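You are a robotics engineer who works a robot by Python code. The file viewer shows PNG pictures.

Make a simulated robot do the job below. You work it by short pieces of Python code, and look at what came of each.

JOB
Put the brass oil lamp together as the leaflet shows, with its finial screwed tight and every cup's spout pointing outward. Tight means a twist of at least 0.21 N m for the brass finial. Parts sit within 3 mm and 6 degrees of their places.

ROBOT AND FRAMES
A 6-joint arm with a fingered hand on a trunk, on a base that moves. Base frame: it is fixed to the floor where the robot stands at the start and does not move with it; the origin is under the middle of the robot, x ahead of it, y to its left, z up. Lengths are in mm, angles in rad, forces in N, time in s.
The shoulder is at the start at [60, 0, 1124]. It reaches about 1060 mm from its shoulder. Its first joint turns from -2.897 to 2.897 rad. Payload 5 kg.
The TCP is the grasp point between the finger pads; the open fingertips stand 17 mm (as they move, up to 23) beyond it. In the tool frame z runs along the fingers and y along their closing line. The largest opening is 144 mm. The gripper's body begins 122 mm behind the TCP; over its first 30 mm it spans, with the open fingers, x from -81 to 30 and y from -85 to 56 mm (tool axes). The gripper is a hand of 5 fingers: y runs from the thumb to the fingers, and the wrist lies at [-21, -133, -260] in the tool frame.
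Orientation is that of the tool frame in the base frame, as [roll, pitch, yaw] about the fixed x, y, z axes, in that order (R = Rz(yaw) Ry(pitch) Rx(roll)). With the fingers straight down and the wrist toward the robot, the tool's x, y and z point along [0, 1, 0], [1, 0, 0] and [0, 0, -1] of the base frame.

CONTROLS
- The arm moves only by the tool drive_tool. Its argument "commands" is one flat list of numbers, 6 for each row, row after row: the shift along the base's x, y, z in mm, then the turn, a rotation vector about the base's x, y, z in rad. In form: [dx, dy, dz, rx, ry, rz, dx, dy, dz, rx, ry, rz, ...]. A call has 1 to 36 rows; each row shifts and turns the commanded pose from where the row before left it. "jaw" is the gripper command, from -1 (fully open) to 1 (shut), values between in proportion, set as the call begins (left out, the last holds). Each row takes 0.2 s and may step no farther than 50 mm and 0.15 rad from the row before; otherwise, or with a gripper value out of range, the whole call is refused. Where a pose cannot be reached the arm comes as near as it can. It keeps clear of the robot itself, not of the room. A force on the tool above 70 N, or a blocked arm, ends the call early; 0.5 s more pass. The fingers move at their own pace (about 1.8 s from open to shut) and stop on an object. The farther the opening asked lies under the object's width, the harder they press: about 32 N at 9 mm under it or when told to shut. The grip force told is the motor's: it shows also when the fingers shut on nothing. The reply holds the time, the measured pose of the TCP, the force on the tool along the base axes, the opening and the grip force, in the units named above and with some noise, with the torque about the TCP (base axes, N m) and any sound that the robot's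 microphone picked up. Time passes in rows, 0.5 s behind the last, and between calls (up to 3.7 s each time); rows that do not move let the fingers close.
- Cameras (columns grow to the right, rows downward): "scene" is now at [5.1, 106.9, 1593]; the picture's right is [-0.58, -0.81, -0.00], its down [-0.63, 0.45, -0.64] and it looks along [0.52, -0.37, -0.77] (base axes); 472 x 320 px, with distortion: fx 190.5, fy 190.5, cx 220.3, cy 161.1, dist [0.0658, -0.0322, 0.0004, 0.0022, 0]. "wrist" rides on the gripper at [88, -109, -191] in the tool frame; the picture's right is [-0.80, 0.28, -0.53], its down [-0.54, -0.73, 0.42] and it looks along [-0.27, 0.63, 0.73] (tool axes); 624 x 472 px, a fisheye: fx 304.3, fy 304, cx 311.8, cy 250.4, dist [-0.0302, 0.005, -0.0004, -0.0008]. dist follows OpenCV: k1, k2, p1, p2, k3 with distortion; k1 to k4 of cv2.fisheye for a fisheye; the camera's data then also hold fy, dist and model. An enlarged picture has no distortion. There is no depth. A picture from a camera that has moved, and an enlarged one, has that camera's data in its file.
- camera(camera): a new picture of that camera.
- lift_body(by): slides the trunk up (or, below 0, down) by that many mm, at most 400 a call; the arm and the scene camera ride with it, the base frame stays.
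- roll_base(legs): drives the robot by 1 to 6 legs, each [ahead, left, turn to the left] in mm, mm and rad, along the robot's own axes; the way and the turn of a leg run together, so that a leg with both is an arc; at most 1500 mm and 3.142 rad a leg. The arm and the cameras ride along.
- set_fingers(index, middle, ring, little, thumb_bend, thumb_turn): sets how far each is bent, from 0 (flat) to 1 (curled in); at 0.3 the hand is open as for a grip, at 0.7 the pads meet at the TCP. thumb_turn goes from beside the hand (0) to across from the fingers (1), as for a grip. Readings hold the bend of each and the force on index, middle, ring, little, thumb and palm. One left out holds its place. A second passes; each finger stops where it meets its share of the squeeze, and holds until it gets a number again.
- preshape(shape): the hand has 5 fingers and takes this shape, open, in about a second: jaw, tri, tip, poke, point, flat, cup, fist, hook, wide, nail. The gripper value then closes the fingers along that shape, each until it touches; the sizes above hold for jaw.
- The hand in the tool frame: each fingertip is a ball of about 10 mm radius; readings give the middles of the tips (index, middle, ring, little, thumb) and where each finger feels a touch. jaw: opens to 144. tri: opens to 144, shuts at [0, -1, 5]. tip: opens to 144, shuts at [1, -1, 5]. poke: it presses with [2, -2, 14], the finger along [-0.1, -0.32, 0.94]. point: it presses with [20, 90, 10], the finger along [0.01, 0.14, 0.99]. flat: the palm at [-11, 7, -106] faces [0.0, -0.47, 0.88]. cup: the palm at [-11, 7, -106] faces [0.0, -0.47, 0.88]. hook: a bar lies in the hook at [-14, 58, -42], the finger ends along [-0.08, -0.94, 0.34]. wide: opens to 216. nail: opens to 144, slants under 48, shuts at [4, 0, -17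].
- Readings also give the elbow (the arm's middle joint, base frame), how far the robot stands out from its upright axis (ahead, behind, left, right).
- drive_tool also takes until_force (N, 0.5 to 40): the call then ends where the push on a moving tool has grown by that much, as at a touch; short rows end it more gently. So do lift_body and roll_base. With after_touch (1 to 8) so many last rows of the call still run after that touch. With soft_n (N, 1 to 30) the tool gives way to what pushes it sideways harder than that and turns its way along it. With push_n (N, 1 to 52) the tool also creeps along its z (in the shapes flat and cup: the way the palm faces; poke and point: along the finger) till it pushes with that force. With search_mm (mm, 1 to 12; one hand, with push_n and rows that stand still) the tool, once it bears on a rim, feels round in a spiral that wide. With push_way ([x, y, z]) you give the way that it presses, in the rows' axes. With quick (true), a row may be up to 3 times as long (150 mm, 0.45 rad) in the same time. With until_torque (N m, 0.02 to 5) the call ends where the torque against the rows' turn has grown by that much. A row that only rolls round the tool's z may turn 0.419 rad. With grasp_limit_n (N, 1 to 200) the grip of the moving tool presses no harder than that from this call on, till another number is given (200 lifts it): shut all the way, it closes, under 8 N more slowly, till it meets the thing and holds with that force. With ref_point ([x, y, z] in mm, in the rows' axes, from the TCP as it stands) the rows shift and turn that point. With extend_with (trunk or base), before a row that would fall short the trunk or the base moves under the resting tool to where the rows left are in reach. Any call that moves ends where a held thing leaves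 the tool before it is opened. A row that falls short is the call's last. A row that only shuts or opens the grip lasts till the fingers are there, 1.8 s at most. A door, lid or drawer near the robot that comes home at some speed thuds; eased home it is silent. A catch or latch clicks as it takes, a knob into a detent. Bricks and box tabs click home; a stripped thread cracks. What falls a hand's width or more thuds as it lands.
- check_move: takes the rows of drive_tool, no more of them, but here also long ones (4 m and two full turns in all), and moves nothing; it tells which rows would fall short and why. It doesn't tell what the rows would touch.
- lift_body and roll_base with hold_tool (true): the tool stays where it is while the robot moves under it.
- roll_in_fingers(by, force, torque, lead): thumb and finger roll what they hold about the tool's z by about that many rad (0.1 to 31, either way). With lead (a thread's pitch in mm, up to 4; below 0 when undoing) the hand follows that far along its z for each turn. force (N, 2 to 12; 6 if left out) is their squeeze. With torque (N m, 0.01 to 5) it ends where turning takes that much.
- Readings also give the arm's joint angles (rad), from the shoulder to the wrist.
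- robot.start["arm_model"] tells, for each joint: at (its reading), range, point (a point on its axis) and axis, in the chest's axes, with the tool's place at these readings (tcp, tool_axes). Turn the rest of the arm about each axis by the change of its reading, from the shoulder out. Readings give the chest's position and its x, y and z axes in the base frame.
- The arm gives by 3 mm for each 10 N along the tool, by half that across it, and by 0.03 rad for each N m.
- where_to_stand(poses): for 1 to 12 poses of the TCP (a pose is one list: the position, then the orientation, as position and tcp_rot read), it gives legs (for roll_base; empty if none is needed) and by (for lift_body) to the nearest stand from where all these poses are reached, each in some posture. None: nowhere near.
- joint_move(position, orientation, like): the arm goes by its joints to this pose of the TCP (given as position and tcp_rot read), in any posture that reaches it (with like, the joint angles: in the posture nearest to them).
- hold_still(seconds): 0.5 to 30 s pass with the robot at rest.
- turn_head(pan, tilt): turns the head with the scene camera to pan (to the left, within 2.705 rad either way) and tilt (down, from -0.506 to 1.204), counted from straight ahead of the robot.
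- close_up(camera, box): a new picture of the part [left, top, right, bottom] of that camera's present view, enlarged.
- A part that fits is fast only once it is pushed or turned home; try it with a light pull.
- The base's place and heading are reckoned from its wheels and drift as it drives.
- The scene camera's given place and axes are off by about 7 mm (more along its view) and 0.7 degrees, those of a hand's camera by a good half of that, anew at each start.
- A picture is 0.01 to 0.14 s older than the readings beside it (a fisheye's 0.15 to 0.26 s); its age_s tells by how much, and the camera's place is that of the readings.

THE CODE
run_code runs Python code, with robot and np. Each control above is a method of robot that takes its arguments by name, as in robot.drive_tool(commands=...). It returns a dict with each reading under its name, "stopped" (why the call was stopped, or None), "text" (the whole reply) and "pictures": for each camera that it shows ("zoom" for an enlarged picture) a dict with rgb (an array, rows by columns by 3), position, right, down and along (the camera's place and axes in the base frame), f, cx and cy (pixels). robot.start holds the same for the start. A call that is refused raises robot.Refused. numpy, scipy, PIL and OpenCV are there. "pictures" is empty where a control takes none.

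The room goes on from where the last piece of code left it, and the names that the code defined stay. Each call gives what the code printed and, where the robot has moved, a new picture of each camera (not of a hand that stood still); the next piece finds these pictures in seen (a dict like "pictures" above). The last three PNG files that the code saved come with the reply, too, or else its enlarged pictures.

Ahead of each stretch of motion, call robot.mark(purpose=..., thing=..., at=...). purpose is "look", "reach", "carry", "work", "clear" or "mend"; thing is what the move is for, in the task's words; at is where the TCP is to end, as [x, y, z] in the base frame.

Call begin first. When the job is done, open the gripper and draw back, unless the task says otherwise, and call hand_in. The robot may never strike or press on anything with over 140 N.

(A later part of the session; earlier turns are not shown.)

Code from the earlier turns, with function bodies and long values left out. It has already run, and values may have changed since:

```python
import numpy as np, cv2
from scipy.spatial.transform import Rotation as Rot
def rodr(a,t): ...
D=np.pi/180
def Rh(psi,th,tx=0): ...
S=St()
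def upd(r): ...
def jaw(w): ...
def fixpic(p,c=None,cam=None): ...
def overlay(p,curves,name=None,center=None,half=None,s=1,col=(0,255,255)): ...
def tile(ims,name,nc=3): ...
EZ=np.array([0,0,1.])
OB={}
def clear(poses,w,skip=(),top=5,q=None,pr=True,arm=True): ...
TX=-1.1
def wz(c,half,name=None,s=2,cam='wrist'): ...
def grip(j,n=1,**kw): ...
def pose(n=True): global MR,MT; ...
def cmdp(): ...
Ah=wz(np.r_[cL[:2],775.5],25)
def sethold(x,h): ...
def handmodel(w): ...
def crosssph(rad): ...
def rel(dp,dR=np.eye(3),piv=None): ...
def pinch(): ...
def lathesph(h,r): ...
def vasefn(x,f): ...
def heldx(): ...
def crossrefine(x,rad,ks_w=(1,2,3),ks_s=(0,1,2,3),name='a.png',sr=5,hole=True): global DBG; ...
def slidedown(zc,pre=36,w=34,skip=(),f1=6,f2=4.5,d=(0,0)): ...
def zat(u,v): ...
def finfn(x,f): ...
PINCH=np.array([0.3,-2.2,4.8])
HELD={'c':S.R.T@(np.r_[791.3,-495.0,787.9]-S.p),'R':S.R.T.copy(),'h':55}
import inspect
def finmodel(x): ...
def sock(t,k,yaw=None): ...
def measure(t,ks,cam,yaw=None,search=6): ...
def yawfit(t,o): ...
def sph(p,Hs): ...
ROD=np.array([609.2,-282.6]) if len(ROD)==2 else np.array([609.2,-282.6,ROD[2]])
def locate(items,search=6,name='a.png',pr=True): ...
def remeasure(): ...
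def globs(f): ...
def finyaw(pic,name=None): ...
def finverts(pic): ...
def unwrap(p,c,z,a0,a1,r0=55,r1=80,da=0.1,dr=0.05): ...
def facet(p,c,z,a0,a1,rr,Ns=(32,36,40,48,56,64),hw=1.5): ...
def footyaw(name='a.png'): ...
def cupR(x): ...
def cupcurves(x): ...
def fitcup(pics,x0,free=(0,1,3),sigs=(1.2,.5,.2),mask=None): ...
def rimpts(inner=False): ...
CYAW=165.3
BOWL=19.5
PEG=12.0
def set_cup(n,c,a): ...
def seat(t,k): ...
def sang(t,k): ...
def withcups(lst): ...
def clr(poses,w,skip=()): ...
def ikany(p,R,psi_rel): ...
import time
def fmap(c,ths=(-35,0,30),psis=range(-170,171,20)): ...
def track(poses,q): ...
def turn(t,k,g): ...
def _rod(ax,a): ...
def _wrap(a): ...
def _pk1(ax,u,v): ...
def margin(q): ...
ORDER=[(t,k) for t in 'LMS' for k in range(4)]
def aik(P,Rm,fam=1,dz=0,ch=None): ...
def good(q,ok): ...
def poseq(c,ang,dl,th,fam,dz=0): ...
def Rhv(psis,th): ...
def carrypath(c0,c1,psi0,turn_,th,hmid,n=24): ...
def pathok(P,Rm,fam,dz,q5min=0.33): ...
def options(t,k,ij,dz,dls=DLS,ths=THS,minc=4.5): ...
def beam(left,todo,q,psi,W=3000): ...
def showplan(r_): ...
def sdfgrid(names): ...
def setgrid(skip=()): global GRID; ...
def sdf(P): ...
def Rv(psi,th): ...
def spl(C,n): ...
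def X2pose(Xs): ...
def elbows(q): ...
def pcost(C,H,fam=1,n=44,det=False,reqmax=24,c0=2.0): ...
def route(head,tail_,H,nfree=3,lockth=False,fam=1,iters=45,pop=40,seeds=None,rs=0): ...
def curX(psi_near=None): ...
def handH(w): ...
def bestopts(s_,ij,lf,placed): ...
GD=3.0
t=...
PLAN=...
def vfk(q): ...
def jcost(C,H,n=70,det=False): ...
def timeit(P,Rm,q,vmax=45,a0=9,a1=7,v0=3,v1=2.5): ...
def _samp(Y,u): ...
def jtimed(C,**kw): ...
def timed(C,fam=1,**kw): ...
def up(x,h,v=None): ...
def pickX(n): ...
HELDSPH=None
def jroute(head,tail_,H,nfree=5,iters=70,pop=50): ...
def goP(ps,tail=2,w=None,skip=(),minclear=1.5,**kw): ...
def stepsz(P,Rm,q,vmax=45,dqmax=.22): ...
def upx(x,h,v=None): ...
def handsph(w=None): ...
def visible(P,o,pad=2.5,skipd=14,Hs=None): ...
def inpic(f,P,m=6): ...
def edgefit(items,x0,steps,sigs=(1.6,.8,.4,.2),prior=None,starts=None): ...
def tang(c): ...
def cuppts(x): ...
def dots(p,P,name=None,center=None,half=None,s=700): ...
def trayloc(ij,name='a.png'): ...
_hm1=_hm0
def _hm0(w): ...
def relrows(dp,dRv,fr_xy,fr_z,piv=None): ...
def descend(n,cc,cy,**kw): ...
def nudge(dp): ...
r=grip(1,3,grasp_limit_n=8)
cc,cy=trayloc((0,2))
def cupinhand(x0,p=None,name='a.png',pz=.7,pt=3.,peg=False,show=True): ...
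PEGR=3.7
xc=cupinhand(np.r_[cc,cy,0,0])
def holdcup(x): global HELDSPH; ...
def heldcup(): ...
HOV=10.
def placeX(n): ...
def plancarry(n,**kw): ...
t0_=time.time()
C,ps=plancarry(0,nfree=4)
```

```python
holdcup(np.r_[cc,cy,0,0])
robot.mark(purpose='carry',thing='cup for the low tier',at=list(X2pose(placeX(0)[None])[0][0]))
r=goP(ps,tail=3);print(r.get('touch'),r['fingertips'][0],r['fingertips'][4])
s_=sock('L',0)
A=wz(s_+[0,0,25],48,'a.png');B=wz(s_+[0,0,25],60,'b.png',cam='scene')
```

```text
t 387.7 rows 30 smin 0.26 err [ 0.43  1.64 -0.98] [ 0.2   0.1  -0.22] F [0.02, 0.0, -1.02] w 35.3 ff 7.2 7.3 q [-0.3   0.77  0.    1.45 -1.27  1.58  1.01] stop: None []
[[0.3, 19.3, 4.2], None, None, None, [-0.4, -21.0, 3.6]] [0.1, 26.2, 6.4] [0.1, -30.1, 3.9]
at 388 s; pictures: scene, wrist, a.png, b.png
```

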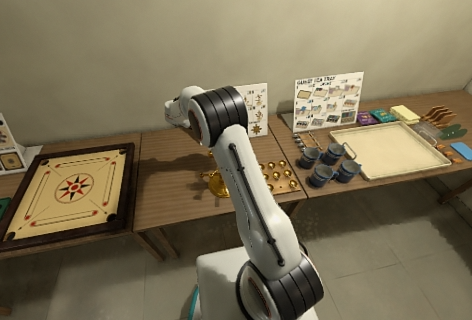

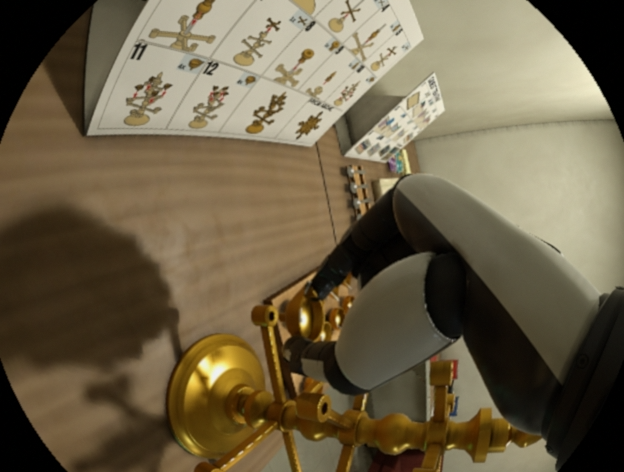

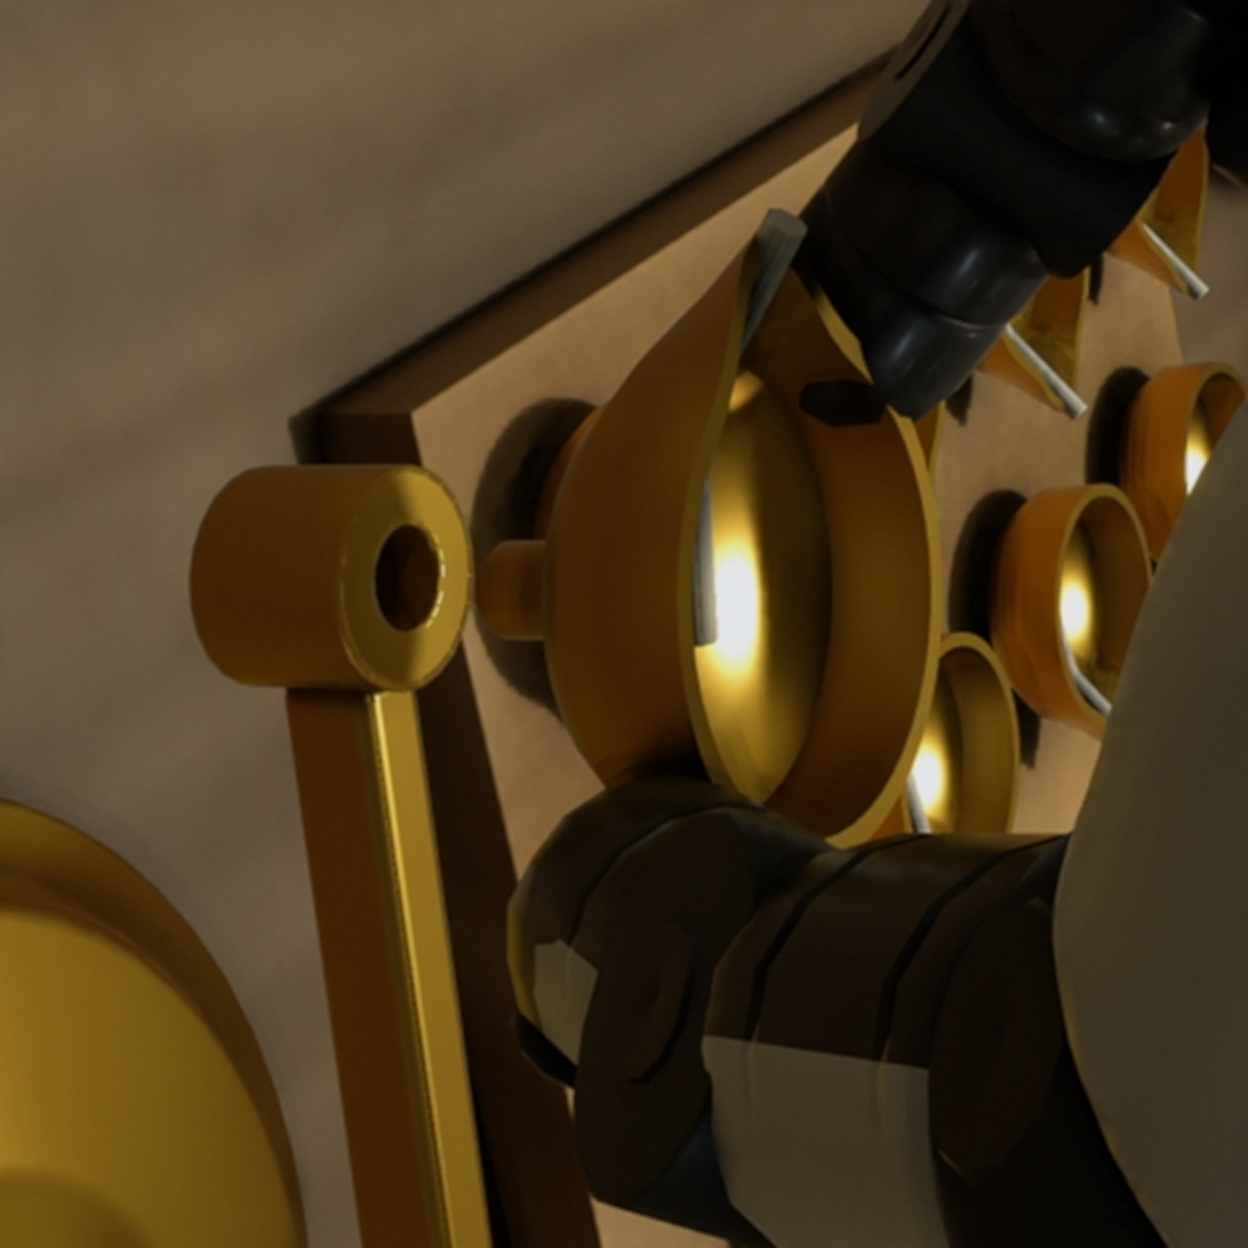

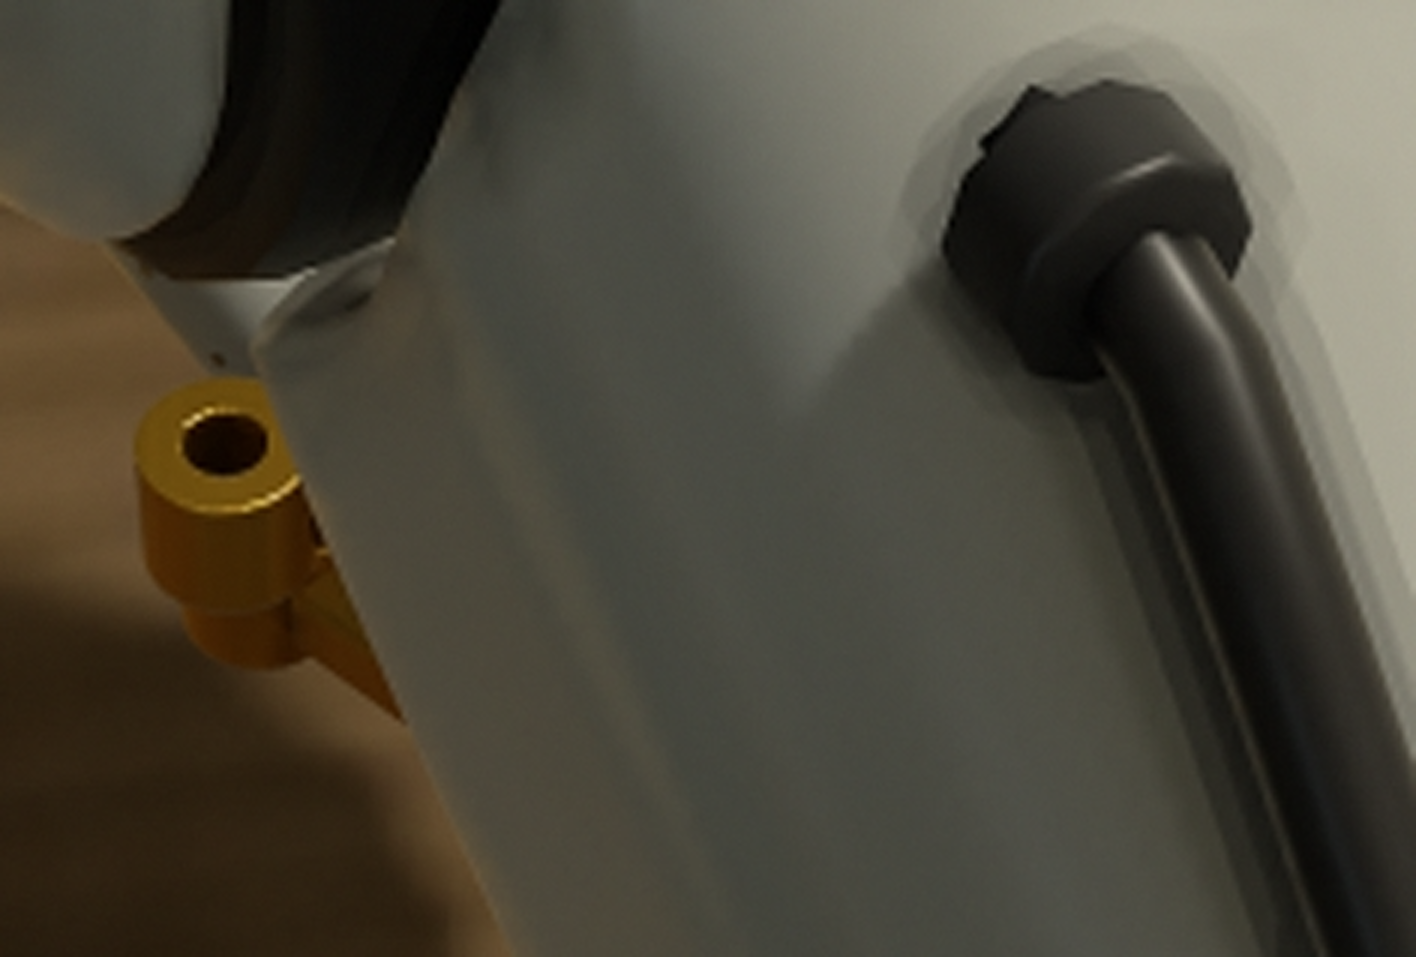

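```python
def sockpts(c,o):
    t=np.linspace(0,2*np.pi,36,endpoint=False);cs=np.c_[np.cos(t),np.sin(t),0*t];tg=np.c_[-np.sin(t),np.cos(t),0*t]
    u=(o-c)*[1,1,0];hd=np.linalg.norm(u);u/=hd;e1=np.cross(EZ,u);fr=(cs@u>.25)
    P=[c+9.3*cs,c+4.75*cs[::2]];T_=[tg,tg[::2]]
    if o[2]<c[2]+8: P=[c+9.3*cs[fr]];T_=[tg[fr]]
    if hd>25:
        for s in (1,-1): P.append(c+s*9.5*e1+np.outer(-np.linspace(2.5,13.5,6),EZ));T_.append(np.tile(EZ,(6,1)))
    return np.vstack(P),np.vstack(T_)
def heldsph(): return np.zeros((0,4)) if HELDSPH is None else np.c_[S.p+HELDSPH[:,:3]@S.R.T,HELDSPH[:,3]]
def lamploc(tgt,name='c.png',extra_cups=True):
    f0=fixpic(robot.camera(camera='wrist')['pictures']['wrist']);o=f0['position'];Hs=np.vstack([handsph(),heldsph()]);items=[];info=[]
    for s_ in ORDER:
        if 'p_%s%d'%s_ in OB: continue
        c=sock(*s_);P,T_=sockpts(c,o);d=(c-o)/np.linalg.norm(c-o)
        if d@f0['along']<.55: continue
        m=visible(P,o,pad=3,Hs=Hs,skipd=24)
        if m.sum()<28: continue
        p=wz(c-[0,0,5],24);m&=inpic(fixpic(p),P,20)
        if m.sum()<28: continue
        items.append((p,(lambda P,T_:lambda x:(P+x,T_))(P[m],T_[m])));info.append((s_,c,P[m]))
    g=np.arange(-6,6.1,1.5);rays=[]
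    e,s=edgefit(items,np.zeros(3),[1,1,1],sigs=(.9,.45,.2),starts=[(a,b,z) for a in g for b in g for z in(-1.5,0,1.5)],prior=lambda x:.15*x[2]**2)
    out=[];own=None
    for (p,fn),(s_,c,P) in zip(items,info):
        u=(c-o)/np.linalg.norm(c-o);e1=np.cross(u,EZ);e1/=np.linalg.norm(e1);e2=np.cross(u,e1)
        y,sc=edgefit([(p,lambda y:fn(e+y[0]*e1+y[1]*e2))],[0,0],[.3,.3],sigs=(.35,.18));out.append('%s%d(%.1f,%.1f|%.2f)'%(*s_,*y,sc/len(P)))
        if s_==tgt: own=y[0]*e1+y[1]*e2
    tile([dots(p,P+e,center=c-[0,0,5],half=20,s=300) for (p,_),(s_,c,P) in zip(items,info)],name,4)
    print('lamp offset',e,' '.join(out));return e,own
e,own=lamploc(('L',0))
PEGR=4.1;xc=cupinhand(heldcup(),peg=False);print('pred',heldcup(),'socket',sock('L',0)+e)
Rc=cupR(xc);t=np.linspace(0,2*np.pi,40);cs=np.c_[np.cos(t),np.sin(t),0*t]@Rc.T
Ah=wz(xc[:3]-[0,0,14],32);overlay(Ah,[xc[:3]-Rc[:,2]*h+r_*cs for h,r_ in ((0,20.6),(9,20.4),(19.5,9),(28,4.1),(31.5,2.5))],'b.png');
```

```text
Traceback (most recent call last):
  File "code161", line 31, in <module>
    e,own=lamploc(('L',0))
          ~~~~~~~^^^^^^^^^
  File "code161", line 19, in lamploc
    p=wz(c-[0,0,5],24);m&=inpic(fixpic(p),P,20)
  File "code22", line 8, in wz
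    return Z(cam,[lo[0],lo[1],hi[0],hi[1]],name,s if cam=='wrist' else 3)
  File "code4", line 39, in Z
    q=up(robot.close_up(camera=cam,box=list(map(float,box)))['pictures']['zoom'],s)
         ~~~~~~~~~~~~~~^^^^^^^^^^^^^^^^^^^^^^^^^^^^^^^^^^^^^
Refused: 489.65993461439575 is not a number from 0 to 472
at 388 s; pictures: 905_zoom.png, 907_zoom.png, 909_zoom.png
```

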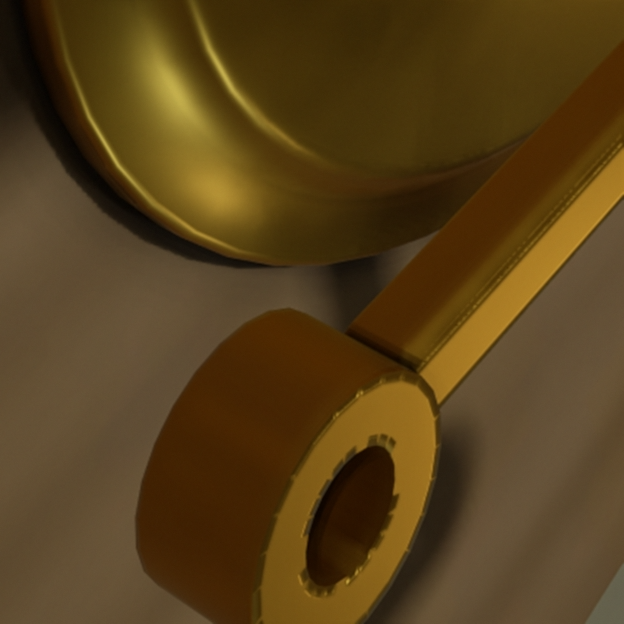

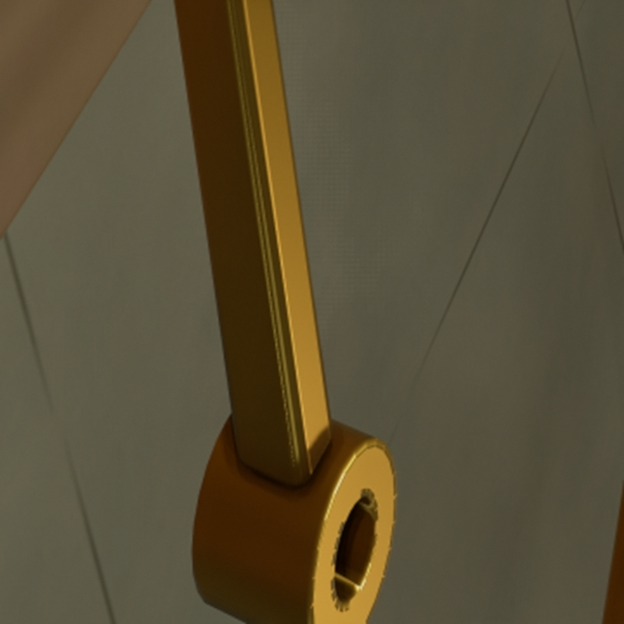

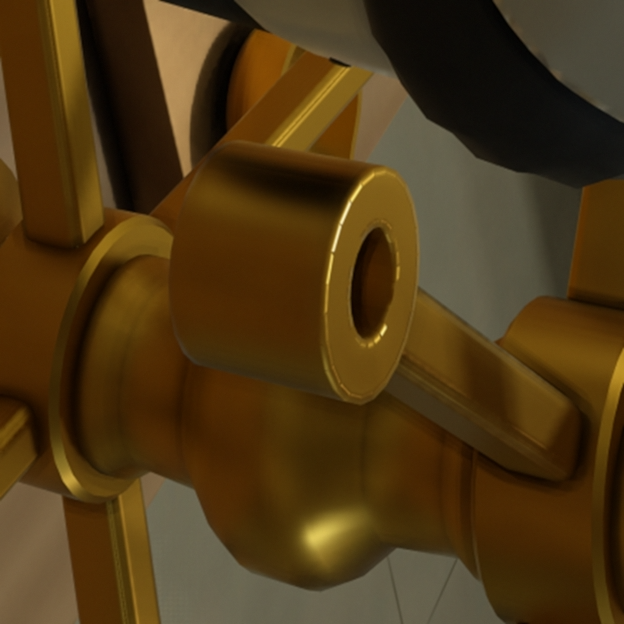

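```python
src=inspect.getsource(lamploc).replace("if d@f0['along']<.55: continue","if d@f0['along']<.5 or not inpic(f0,c[None],4)[0]: continue");exec(src)
import linecache
def redef(src,name):
    linecache.cache[name]=(len(src),None,src.splitlines(True),name);exec(compile(src,name,'exec'),globals())
redef(src,'lamploc_src')
e,own=lamploc(('L',0))
PEGR=4.1;xc=cupinhand(heldcup(),peg=False);print('pred',heldcup(),'socket',sock('L',0)+e)
Rc=cupR(xc);t=np.linspace(0,2*np.pi,40);cs=np.c_[np.cos(t),np.sin(t),0*t]@Rc.T
Ah=wz(xc[:3]-[0,0,14],32);overlay(Ah,[xc[:3]-Rc[:,2]*h+r_*cs for h,r_ in ((0,20.6),(9,20.4),(19.5,9),(28,4.1),(31.5,2.5))],'b.png');
```

```text
lamp offset [-1.12 -1.52 -0.15] L0(0.1,0.1|1.44) M0(-0.5,-0.3|1.46) S3(-0.0,-0.0|1.47)
cup [ 704.78 -322.5   899.11  -19.61   -0.32   -1.66] score 1.53 n 125
pred [ 706.34 -322.49  899.09  -21.78    0.06    0.11] socket [ 705.08 -324.32  857.85]
at 388 s; pictures: c.png, a.png, b.png
```

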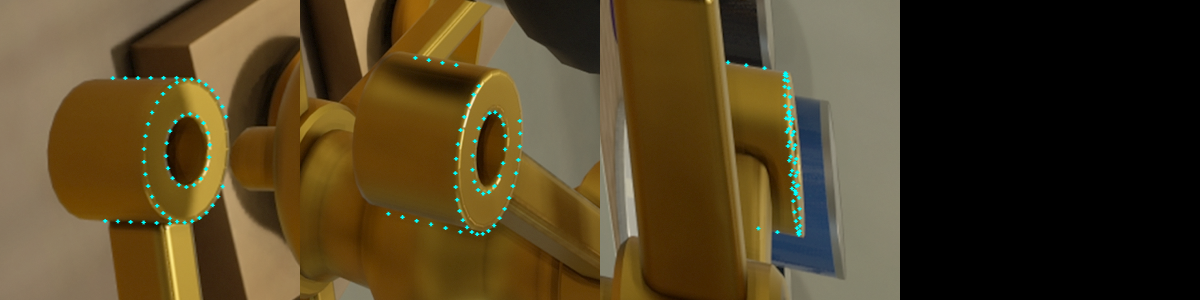

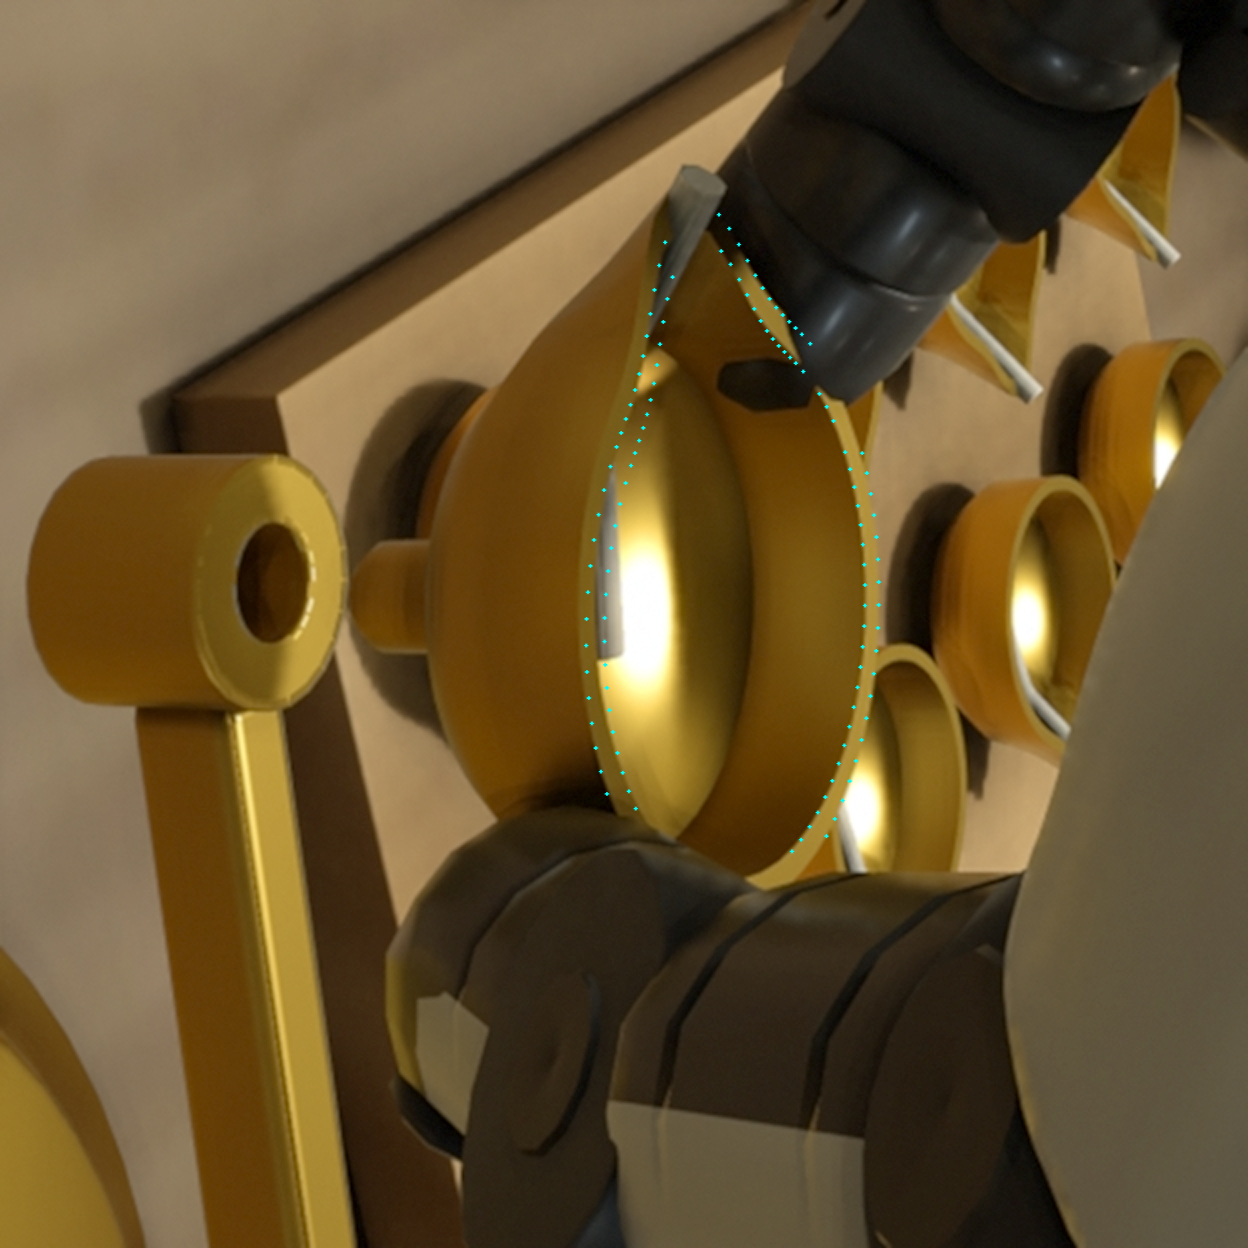

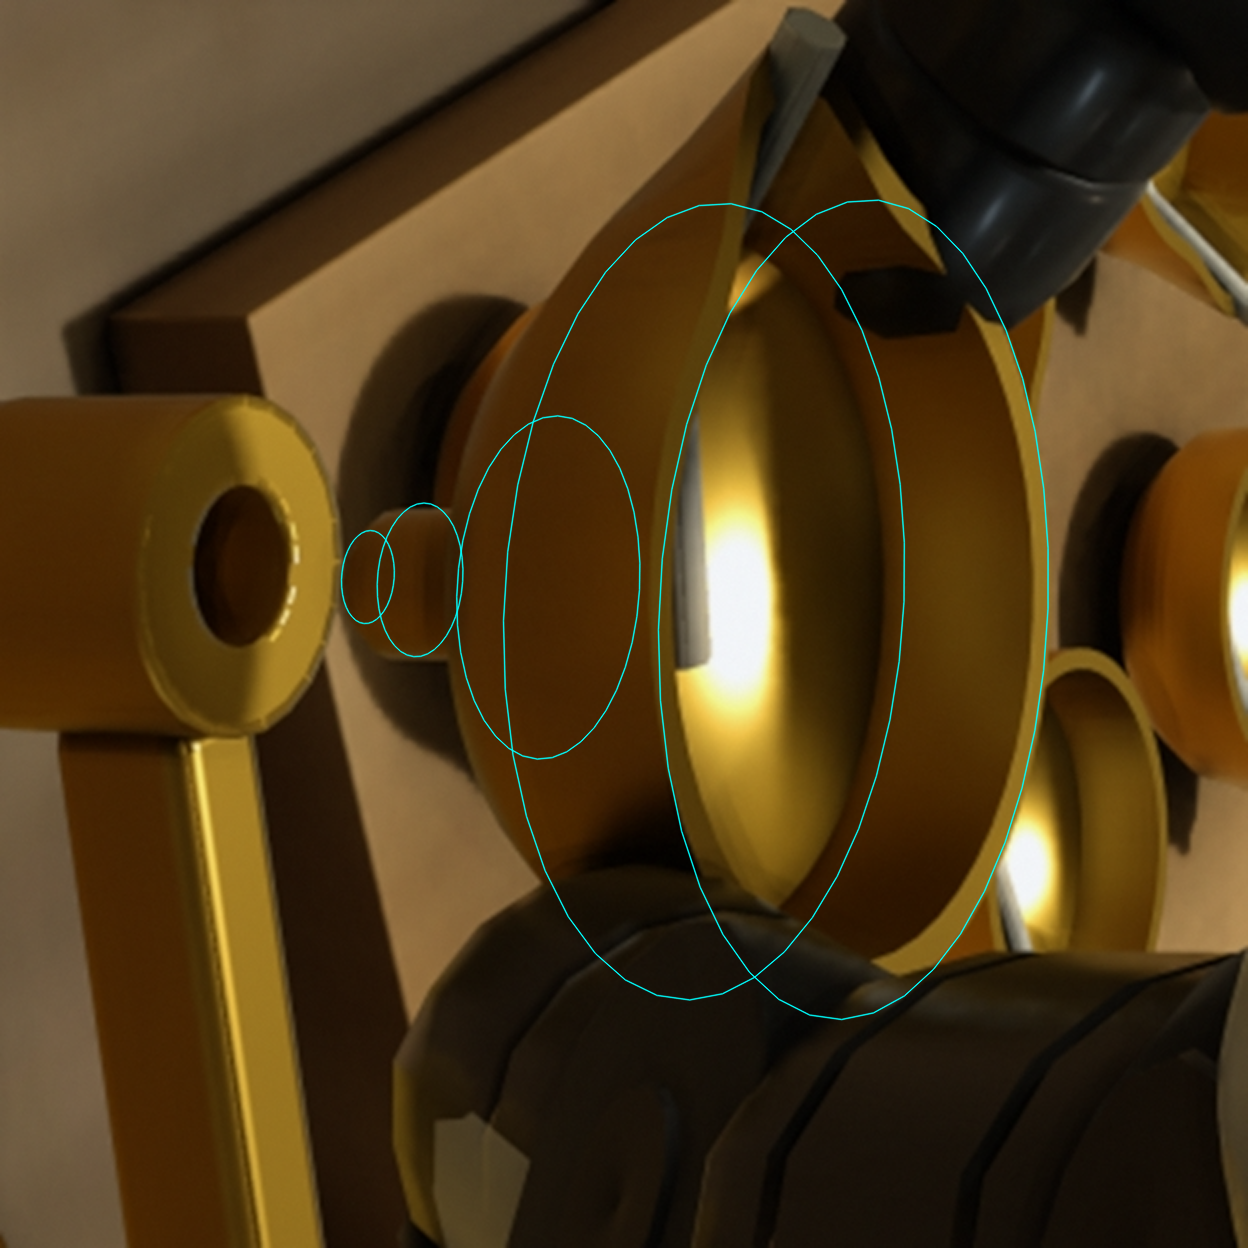

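```python
def pegtip(x): return x[:3]-cupR(x)[:,2]*(BOWL+PEG)
def insert(n,xc,sk,ky=1.,kt=1.,force=4,extra=3.,dxy=None):
    (t,k),ij,dl,th,tn=PLAN[n];tip=pegtip(xc);dp=sk-tip;h=-dp[2]
    if dxy is not None: dp[:2]=dxy
    dRv=np.r_[-xc[4]*kt,-xc[5]*kt,((sang(t,k)-xc[3]+180)%360-180)*ky]*D;print('dp',dp,'dR',dRv/D)
    piv=S.R.T@(tip-S.p);tot=h+PEG+extra;dp[2]=-tot
    zs=np.r_[.12*h,.35*h,.6*h];zs=np.r_[zs,np.linspace(zs[-1],tot,int(np.ceil((tot-zs[-1])/2.6))+1)[1:]]
    fx=np.r_[.5,.9,np.ones(len(zs)-2)];c0=S.p+S.R@piv
    r=goP(relrows(dp,dRv,fx,zs/tot,piv),tail=0,until_force=force)
    print('tip went',S.p+S.R@piv-c0,'to seat',-(h+PEG),'F',r['wrist_force'],r['ft_torque']);return r
holdcup(xc)
r=insert(0,xc,sock('L',0)+e+own,ky=.7,kt=.7)
A=wz(sock('L',0)+[0,0,12],42,'a.png')
```

```text
dp [-0.62 -1.58 -9.83] dR [ 0.22  1.16 -2.03]
t 390.2 rows 11 smin 0.32 err [ 0.25 -1.04  0.15] [-0.24  0.01  0.17] F [0.7, 0.1, 0.5] w 35.3 ff 7.3 7.3 q [-0.29  0.83  0.    1.41 -1.27  1.6   1.02] stop: None []
tip went [ -0.69  -4.1  -23.88] to seat -21.827814033277264 F [0.7, 0.1, 0.5] [-0.01, -0.04, -0.03]
at 390 s; pictures: scene, wrist, a.png
```

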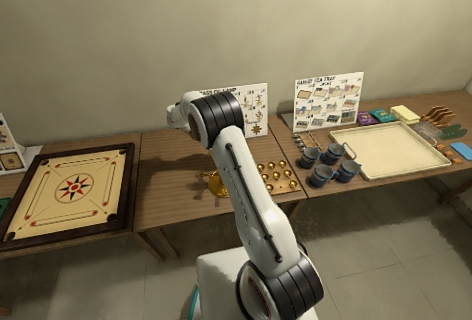

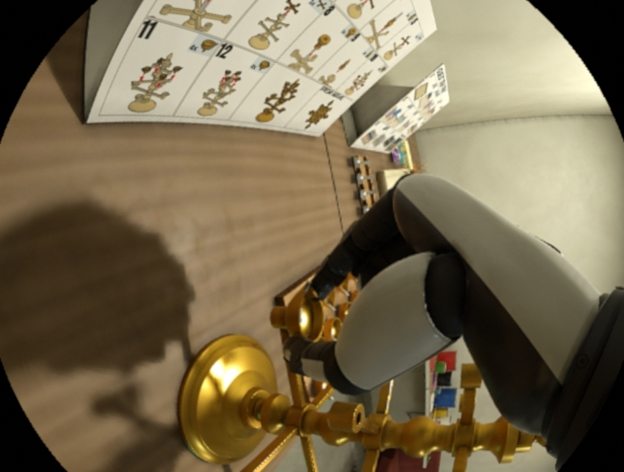

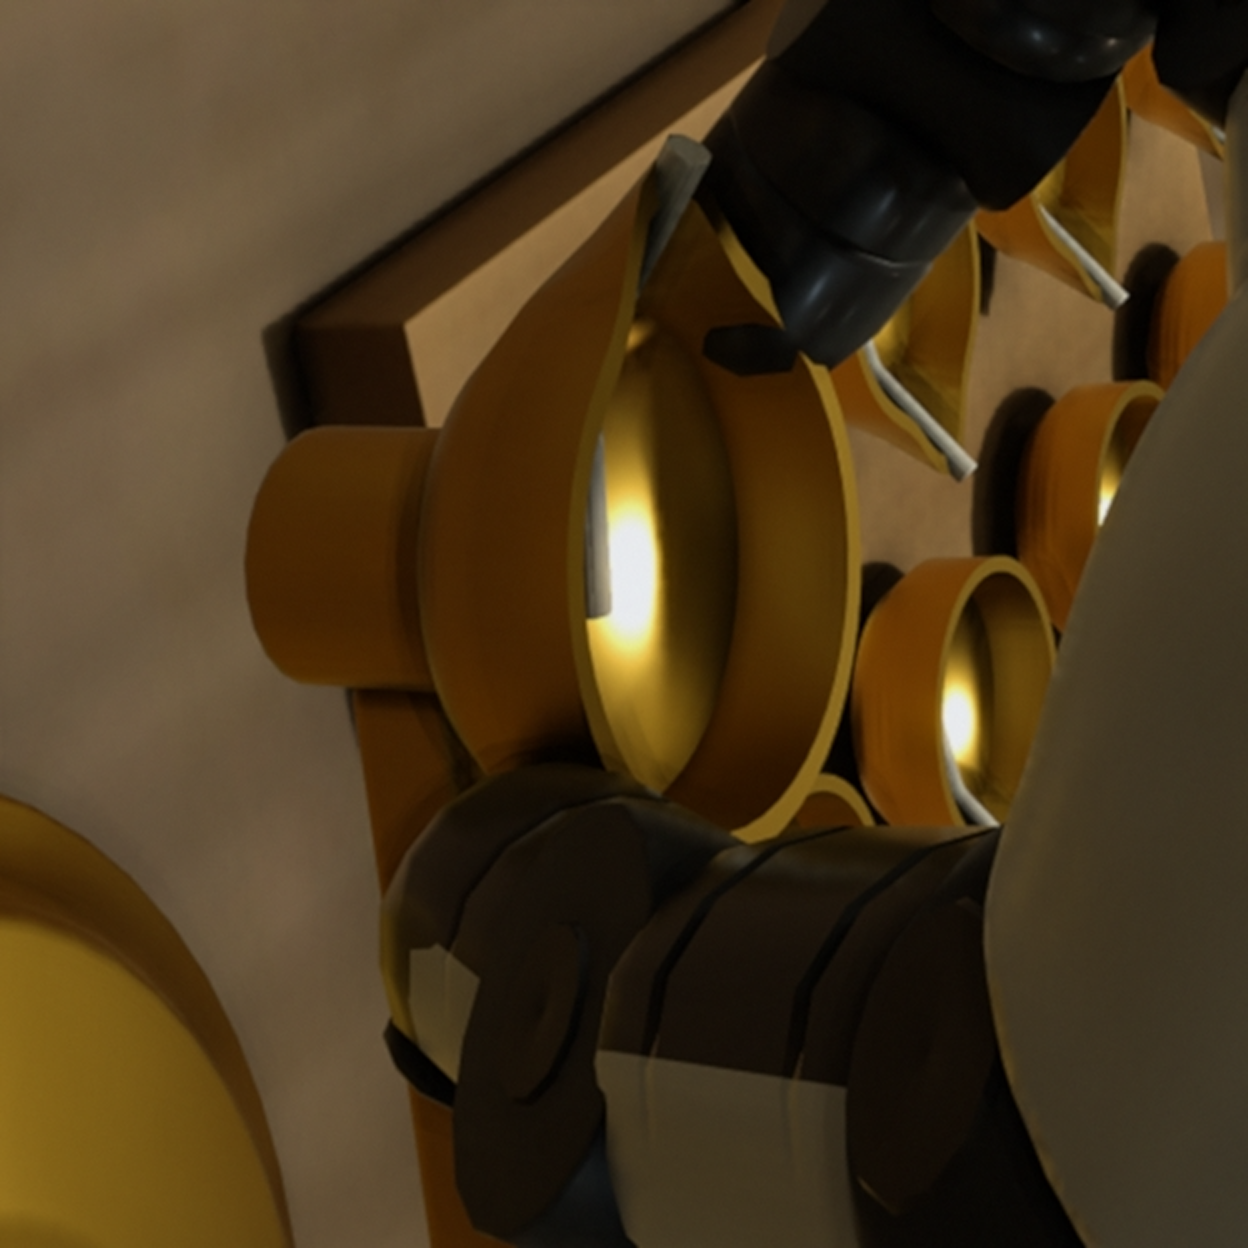

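```python
def release(n,w=46):
    global HELDSPH
    (t,k),ij,dl,th,tn=PLAN[n];robot.mark(purpose='clear',thing='cup on the %s tier'%{'L':'low','M':'middle','S':'top'}[t],at=list(S.p))
    r=robot.drive_tool(commands=[0.]*12,jaw=jaw(w));upd(r);pose();S.offs.append(S.p-S.sum);print('w',r['width'],r['finger forces'],r['wrist_force'],[l for l in r['text'].split('\n') if 'sound' in l or 'heard' in l])
    HELDSPH=None;set_cup('p_%s%d'%(t,k),seat(t,k),sang(t,k));return r
def seatcheck(n):
    (t,k),ij,dl,th,tn=PLAN[n];e,_=lamploc(None)
    x=cupinhand(np.r_[seat(t,k)+e,sang(t,k),0,0],pz=2.5,pt=1.5);print('off seat',x[:3]-e-seat(t,k),'yaw err %.1f'%((x[3]-sang(t,k)+180)%360-180));return x
release(0);seatcheck(0);
```

```text
w 46.7 [0.0, 0.0, 0.0, 0.0, 0.0, 0.1] [0.3, -0.1, -0.1] []
lamp offset [-0.97 -1.84  0.75] M0(0.0,0.0|1.43)
cup [ 705.34 -324.83  876.05  -23.28    0.03    0.02] score 1.86 n 158
off seat [ 0.11 -0.2  -2.2 ] yaw err -0.8
at 392 s; pictures: scene, wrist, c.png, a.png
```

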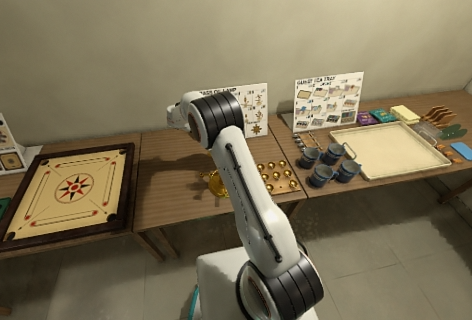

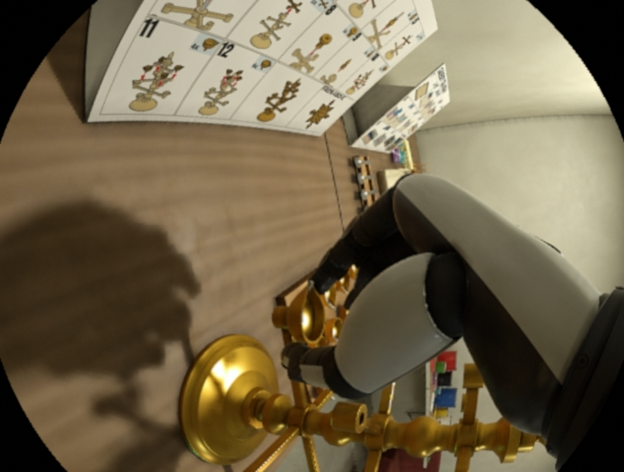

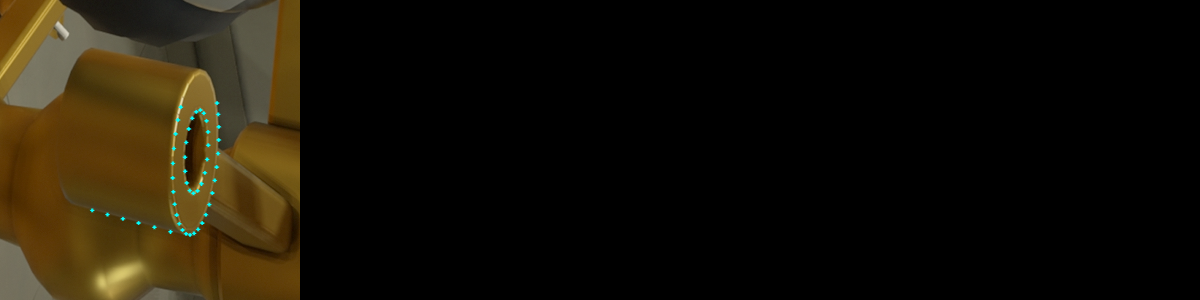

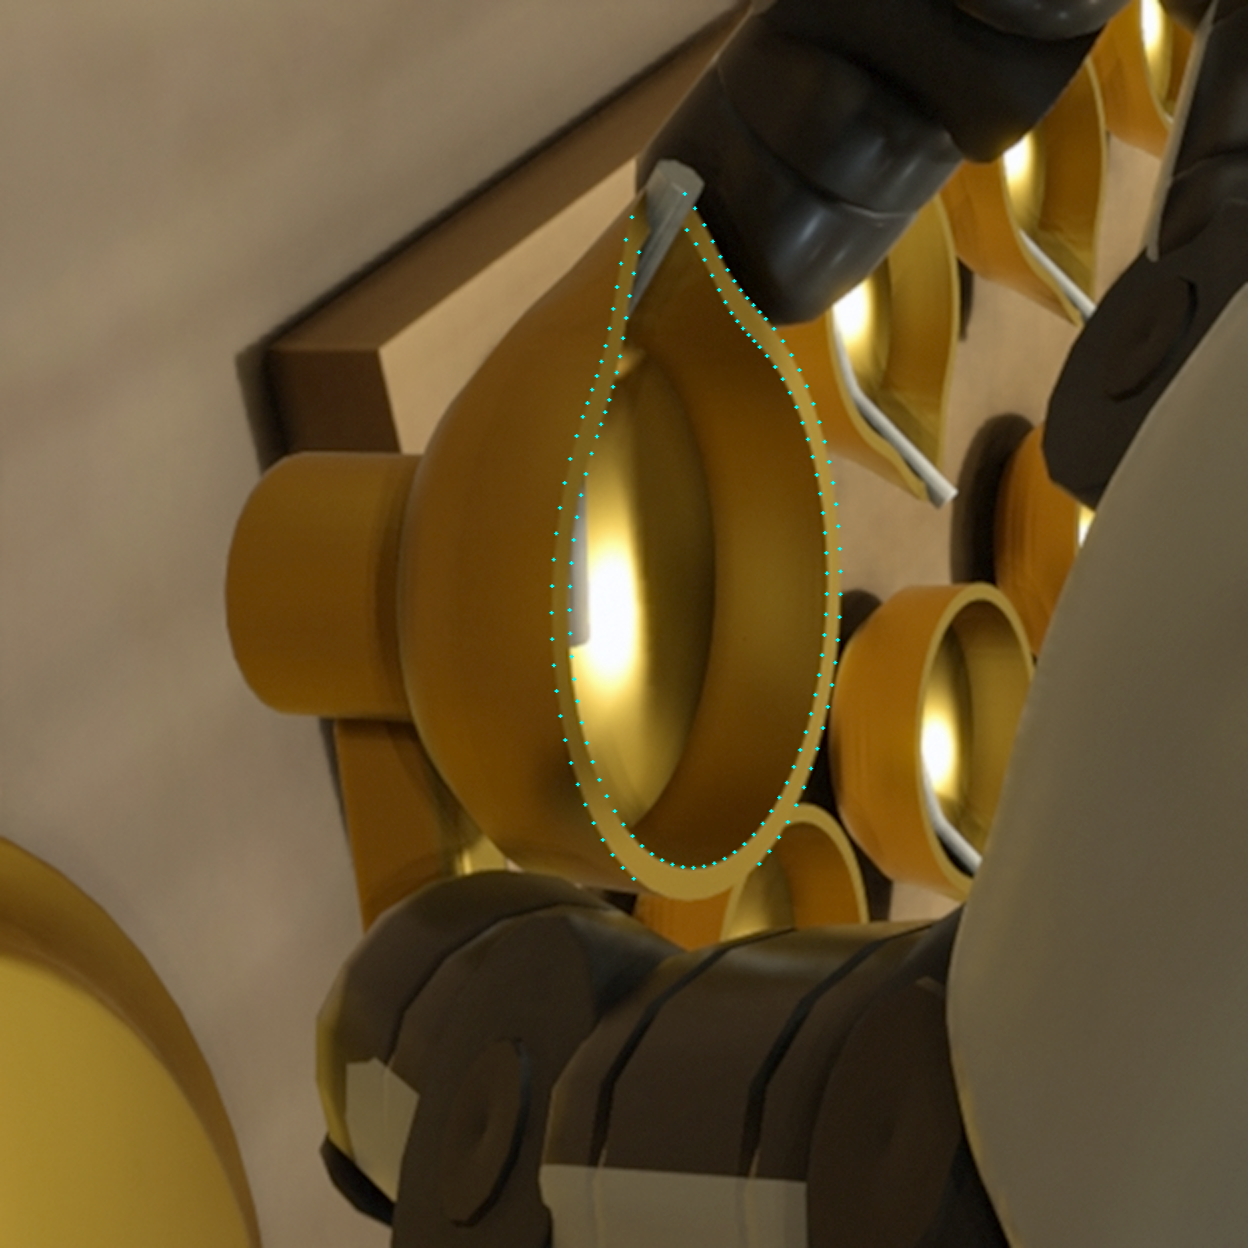

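```python
BOWL=17.5;PEG=14.;GD=2.8;set_cup('p_L0',seat('L',0),sang('L',0))
o=OB['tray'][0];OB['tray']=[('box',o[1]+[0,0,776.5-o[1][2]-o[3][2]],o[2],o[3])]
def planreach(n,w=47,**kw):
    setgrid();pp=PLAN[n-1];x0=curX(CYAW+pp[2]+pp[4]);x1=upx(pickX(n),24)
    C=route([x0,upx(x0,9),upx(x0,20)],[upx(x1,24),upx(x1,9),x1],handH(w),**kw)
    ps=timed(C,a0=9,a1=9);print(len(ps));clear(ps[2:],w,top=4);return C,ps
def showpath(ps,w,k=3):
    for p,R in ps[::k]: print((p+R@PINCH).round(),round(np.degrees(np.arctan2(R[1,1],R[0,1]))),clear([(p,R)],w,pr=False)[0])
TN={'L':'low','M':'middle','S':'top'}
def reach(n,ps,w=47):
    robot.mark(purpose='reach',thing='cup for the %s tier'%TN[PLAN[n][0][0]],at=list(X2pose(pickX(n)[None])[0][0]))
    r=goP(ps,tail=3,jaw=jaw(w)) if abs(S.last['width']-w)>3 else goP(ps,tail=3)
    return trayloc(PLAN[n][1])
C,ps=planreach(1);showpath(ps,47)
```

```text
{'L': np.float64(22.9), 'pen': np.float64(23.41), 'viol': 7.4, 'dmid': 36.8, 'marg': 0.31, 'q5': (0.68, 2.1), 'q3': (np.float64(0.93), np.float64(2.25)), 'zmax': 1034}
21
clear [(9.5, 'p_L0', 'ttip', 0), (14.1, 's_M', 'thumb', 0), (14.8, 'cup03', 'ttip', 18), (18.7, 's_S', 'curled', 0)]
[ 706. -324.  871.] -73 (1.3, 'p_L0', 'ttip', 0)
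[ 717. -338.  916.] -78 (26.1, 's_S', 'curled', 0)
[ 747. -393. 1011.] -96 (83.0, 's_S', 'ttip', 0)
[ 723. -443. 1027.] -102 (103.9, 's_S', 'ttip', 0)
[ 633. -491.  957.] -98 (79.4, 's_M', 'thumb', 0)
[ 532. -540.  887.] -101 (79.5, 'cup11', 'ttip', 0)
[ 455. -577.  836.] -104 (32.6, 'mugs', 'index', 0)
at 392 s; pictures: none, as the robot has not moved
```

```python
def route(head,tail_,H,nfree=3,lockth=False,fam=1,iters=40,pop=30,rs=0,nst=4):
    rng=np.random.default_rng(rs);head=np.array(head,float);tail_=np.array(tail_,float);a,b=head[-1],tail_[0]
    s=np.linspace(0,1,nfree+2)[1:-1,None];lin=a+(b-a)*s;bump=4*s*(1-s)
    def polar(sg,ro):
        pa,pb=a[:2]-ROD[:2],b[:2]-ROD[:2];ta,tb=np.arctan2(pa[1],pa[0]),np.arctan2(pb[1],pb[0]);dt=(tb-ta)%(2*np.pi) if sg>0 else -((ta-tb)%(2*np.pi))
        rr=np.linalg.norm(pa)+(np.linalg.norm(pb)-np.linalg.norm(pa))*s+ro*bump;m=lin.copy();m[:,:2]=ROD[:2]+rr*np.c_[np.cos(ta+dt*s),np.sin(ta+dt*s)];return m
    cands=[]
    for m0 in (lin,polar(1,25),polar(-1,25),polar(1,70),polar(-1,70)):
        for h in (10,50,110,200,300):
            for ex in (.5,1,2):
                m=m0+bump*[0,0,h,0,0];m[:,3:]=a[3:]+(b-a)[3:]*s**ex;cands.append(m)
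    f=lambda m: pcost(np.vstack([head,m,tail_]),H,fam,n=36)
    cands.sort(key=f)
    def run(m0,sc,it_):
        mu=m0.copy();sg=np.tile([25,25,25,12,0 if lockth else 6.],(nfree,1))*sc;bm,bf=m0,f(m0)
        for it in range(it_):
            Ms=mu+sg*rng.standard_normal((pop,nfree,5));Ms[0]=bm;fs_=np.array([f(m) for m in Ms]);o=np.argsort(fs_)[:pop//4]
            if fs_[o[0]]<bf: bm,bf=Ms[o[0]],fs_[o[0]]
            sg=.8*sg+.2*np.sqrt(((Ms[o]-mu)**2).mean(0))*1.1;mu=Ms[o].mean(0)
        return bf,bm
    rs_=sorted([run(m,1,iters//2) for m in cands[:nst]],key=lambda e:e[0]);bf,bm=run(rs_[0][1],.6,iters*2)
    C=np.vstack([head,bm,tail_]);print([round(e[0],1) for e in rs_],round(bf,1),pcost(C,H,fam,det=True));return C
t0_=time.time();C,ps=planreach(1);showpath(ps,47);print(time.time()-t0_)
```

```text
[np.float64(48.1), np.float64(48.3), np.float64(48.6), np.float64(49.3)] 46.8 {'L': np.float64(21.9), 'pen': np.float64(24.95), 'viol': 7.3, 'dmid': 34.8, 'marg': 0.31, 'q5': (0.68, 2.16), 'q3': (np.float64(0.88), np.float64(2.25)), 'zmax': 1014}
20
clear [(9.7, 'p_L0', 'ttip', 0), (14.5, 's_M', 'thumb', 0), (14.8, 'cup03', 'ttip', 17), (19.1, 's_S', 'curled', 0)]
[ 706. -324.  871.] -73 (1.3, 'p_L0', 'ttip', 0)
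[ 718. -339.  916.] -78 (28.0, 's_S', 'curled', 0)
[ 744. -395. 1002.] -96 (81.8, 's_S', 'ttip', 0)
[ 701. -448.  999.] -100 (90.3, 's_M', 'ttip', 0)
[ 602. -502.  930.] -100 (80.2, 's_M', 'thumb', 0)
[ 500. -555.  866.] -104 (57.0, 'cup12', 'ttip', 0)
[ 449. -580.  822.] -105 (21.1, 'cup03', 'ttip', 0)
22.73939824104309
at 392 s; pictures: none, as the robot has not moved
```

```python
cc,cy=reach(1,ps);print(cc-pinch(),S.last['fingertips'][0],S.last['fingertips'][4])
B=wz([609,-283,900],170,'b.png',cam='scene')
```

```text
t 397.1 rows 22 smin 0.18 err [-1.78 -0.44  0.05] [ 0.6  -0.09  0.29] F [0.15, -0.02, -0.2] w 46.7 ff 0.0 0.1 q [ 0.44  0.43  0.    2.25 -1.56  0.67  2.22] stop: None []
offset [-2.4  -1.39 -1.01] n 324 score 1.81 own [  0.03  -0.18 165.24]
[ -0.6   -1.18 -22.25] [-0.1, 33.8, 6.2] [-1.3, -34.3, 4.0]
at 397 s; pictures: scene, wrist, a.png, b.png
```

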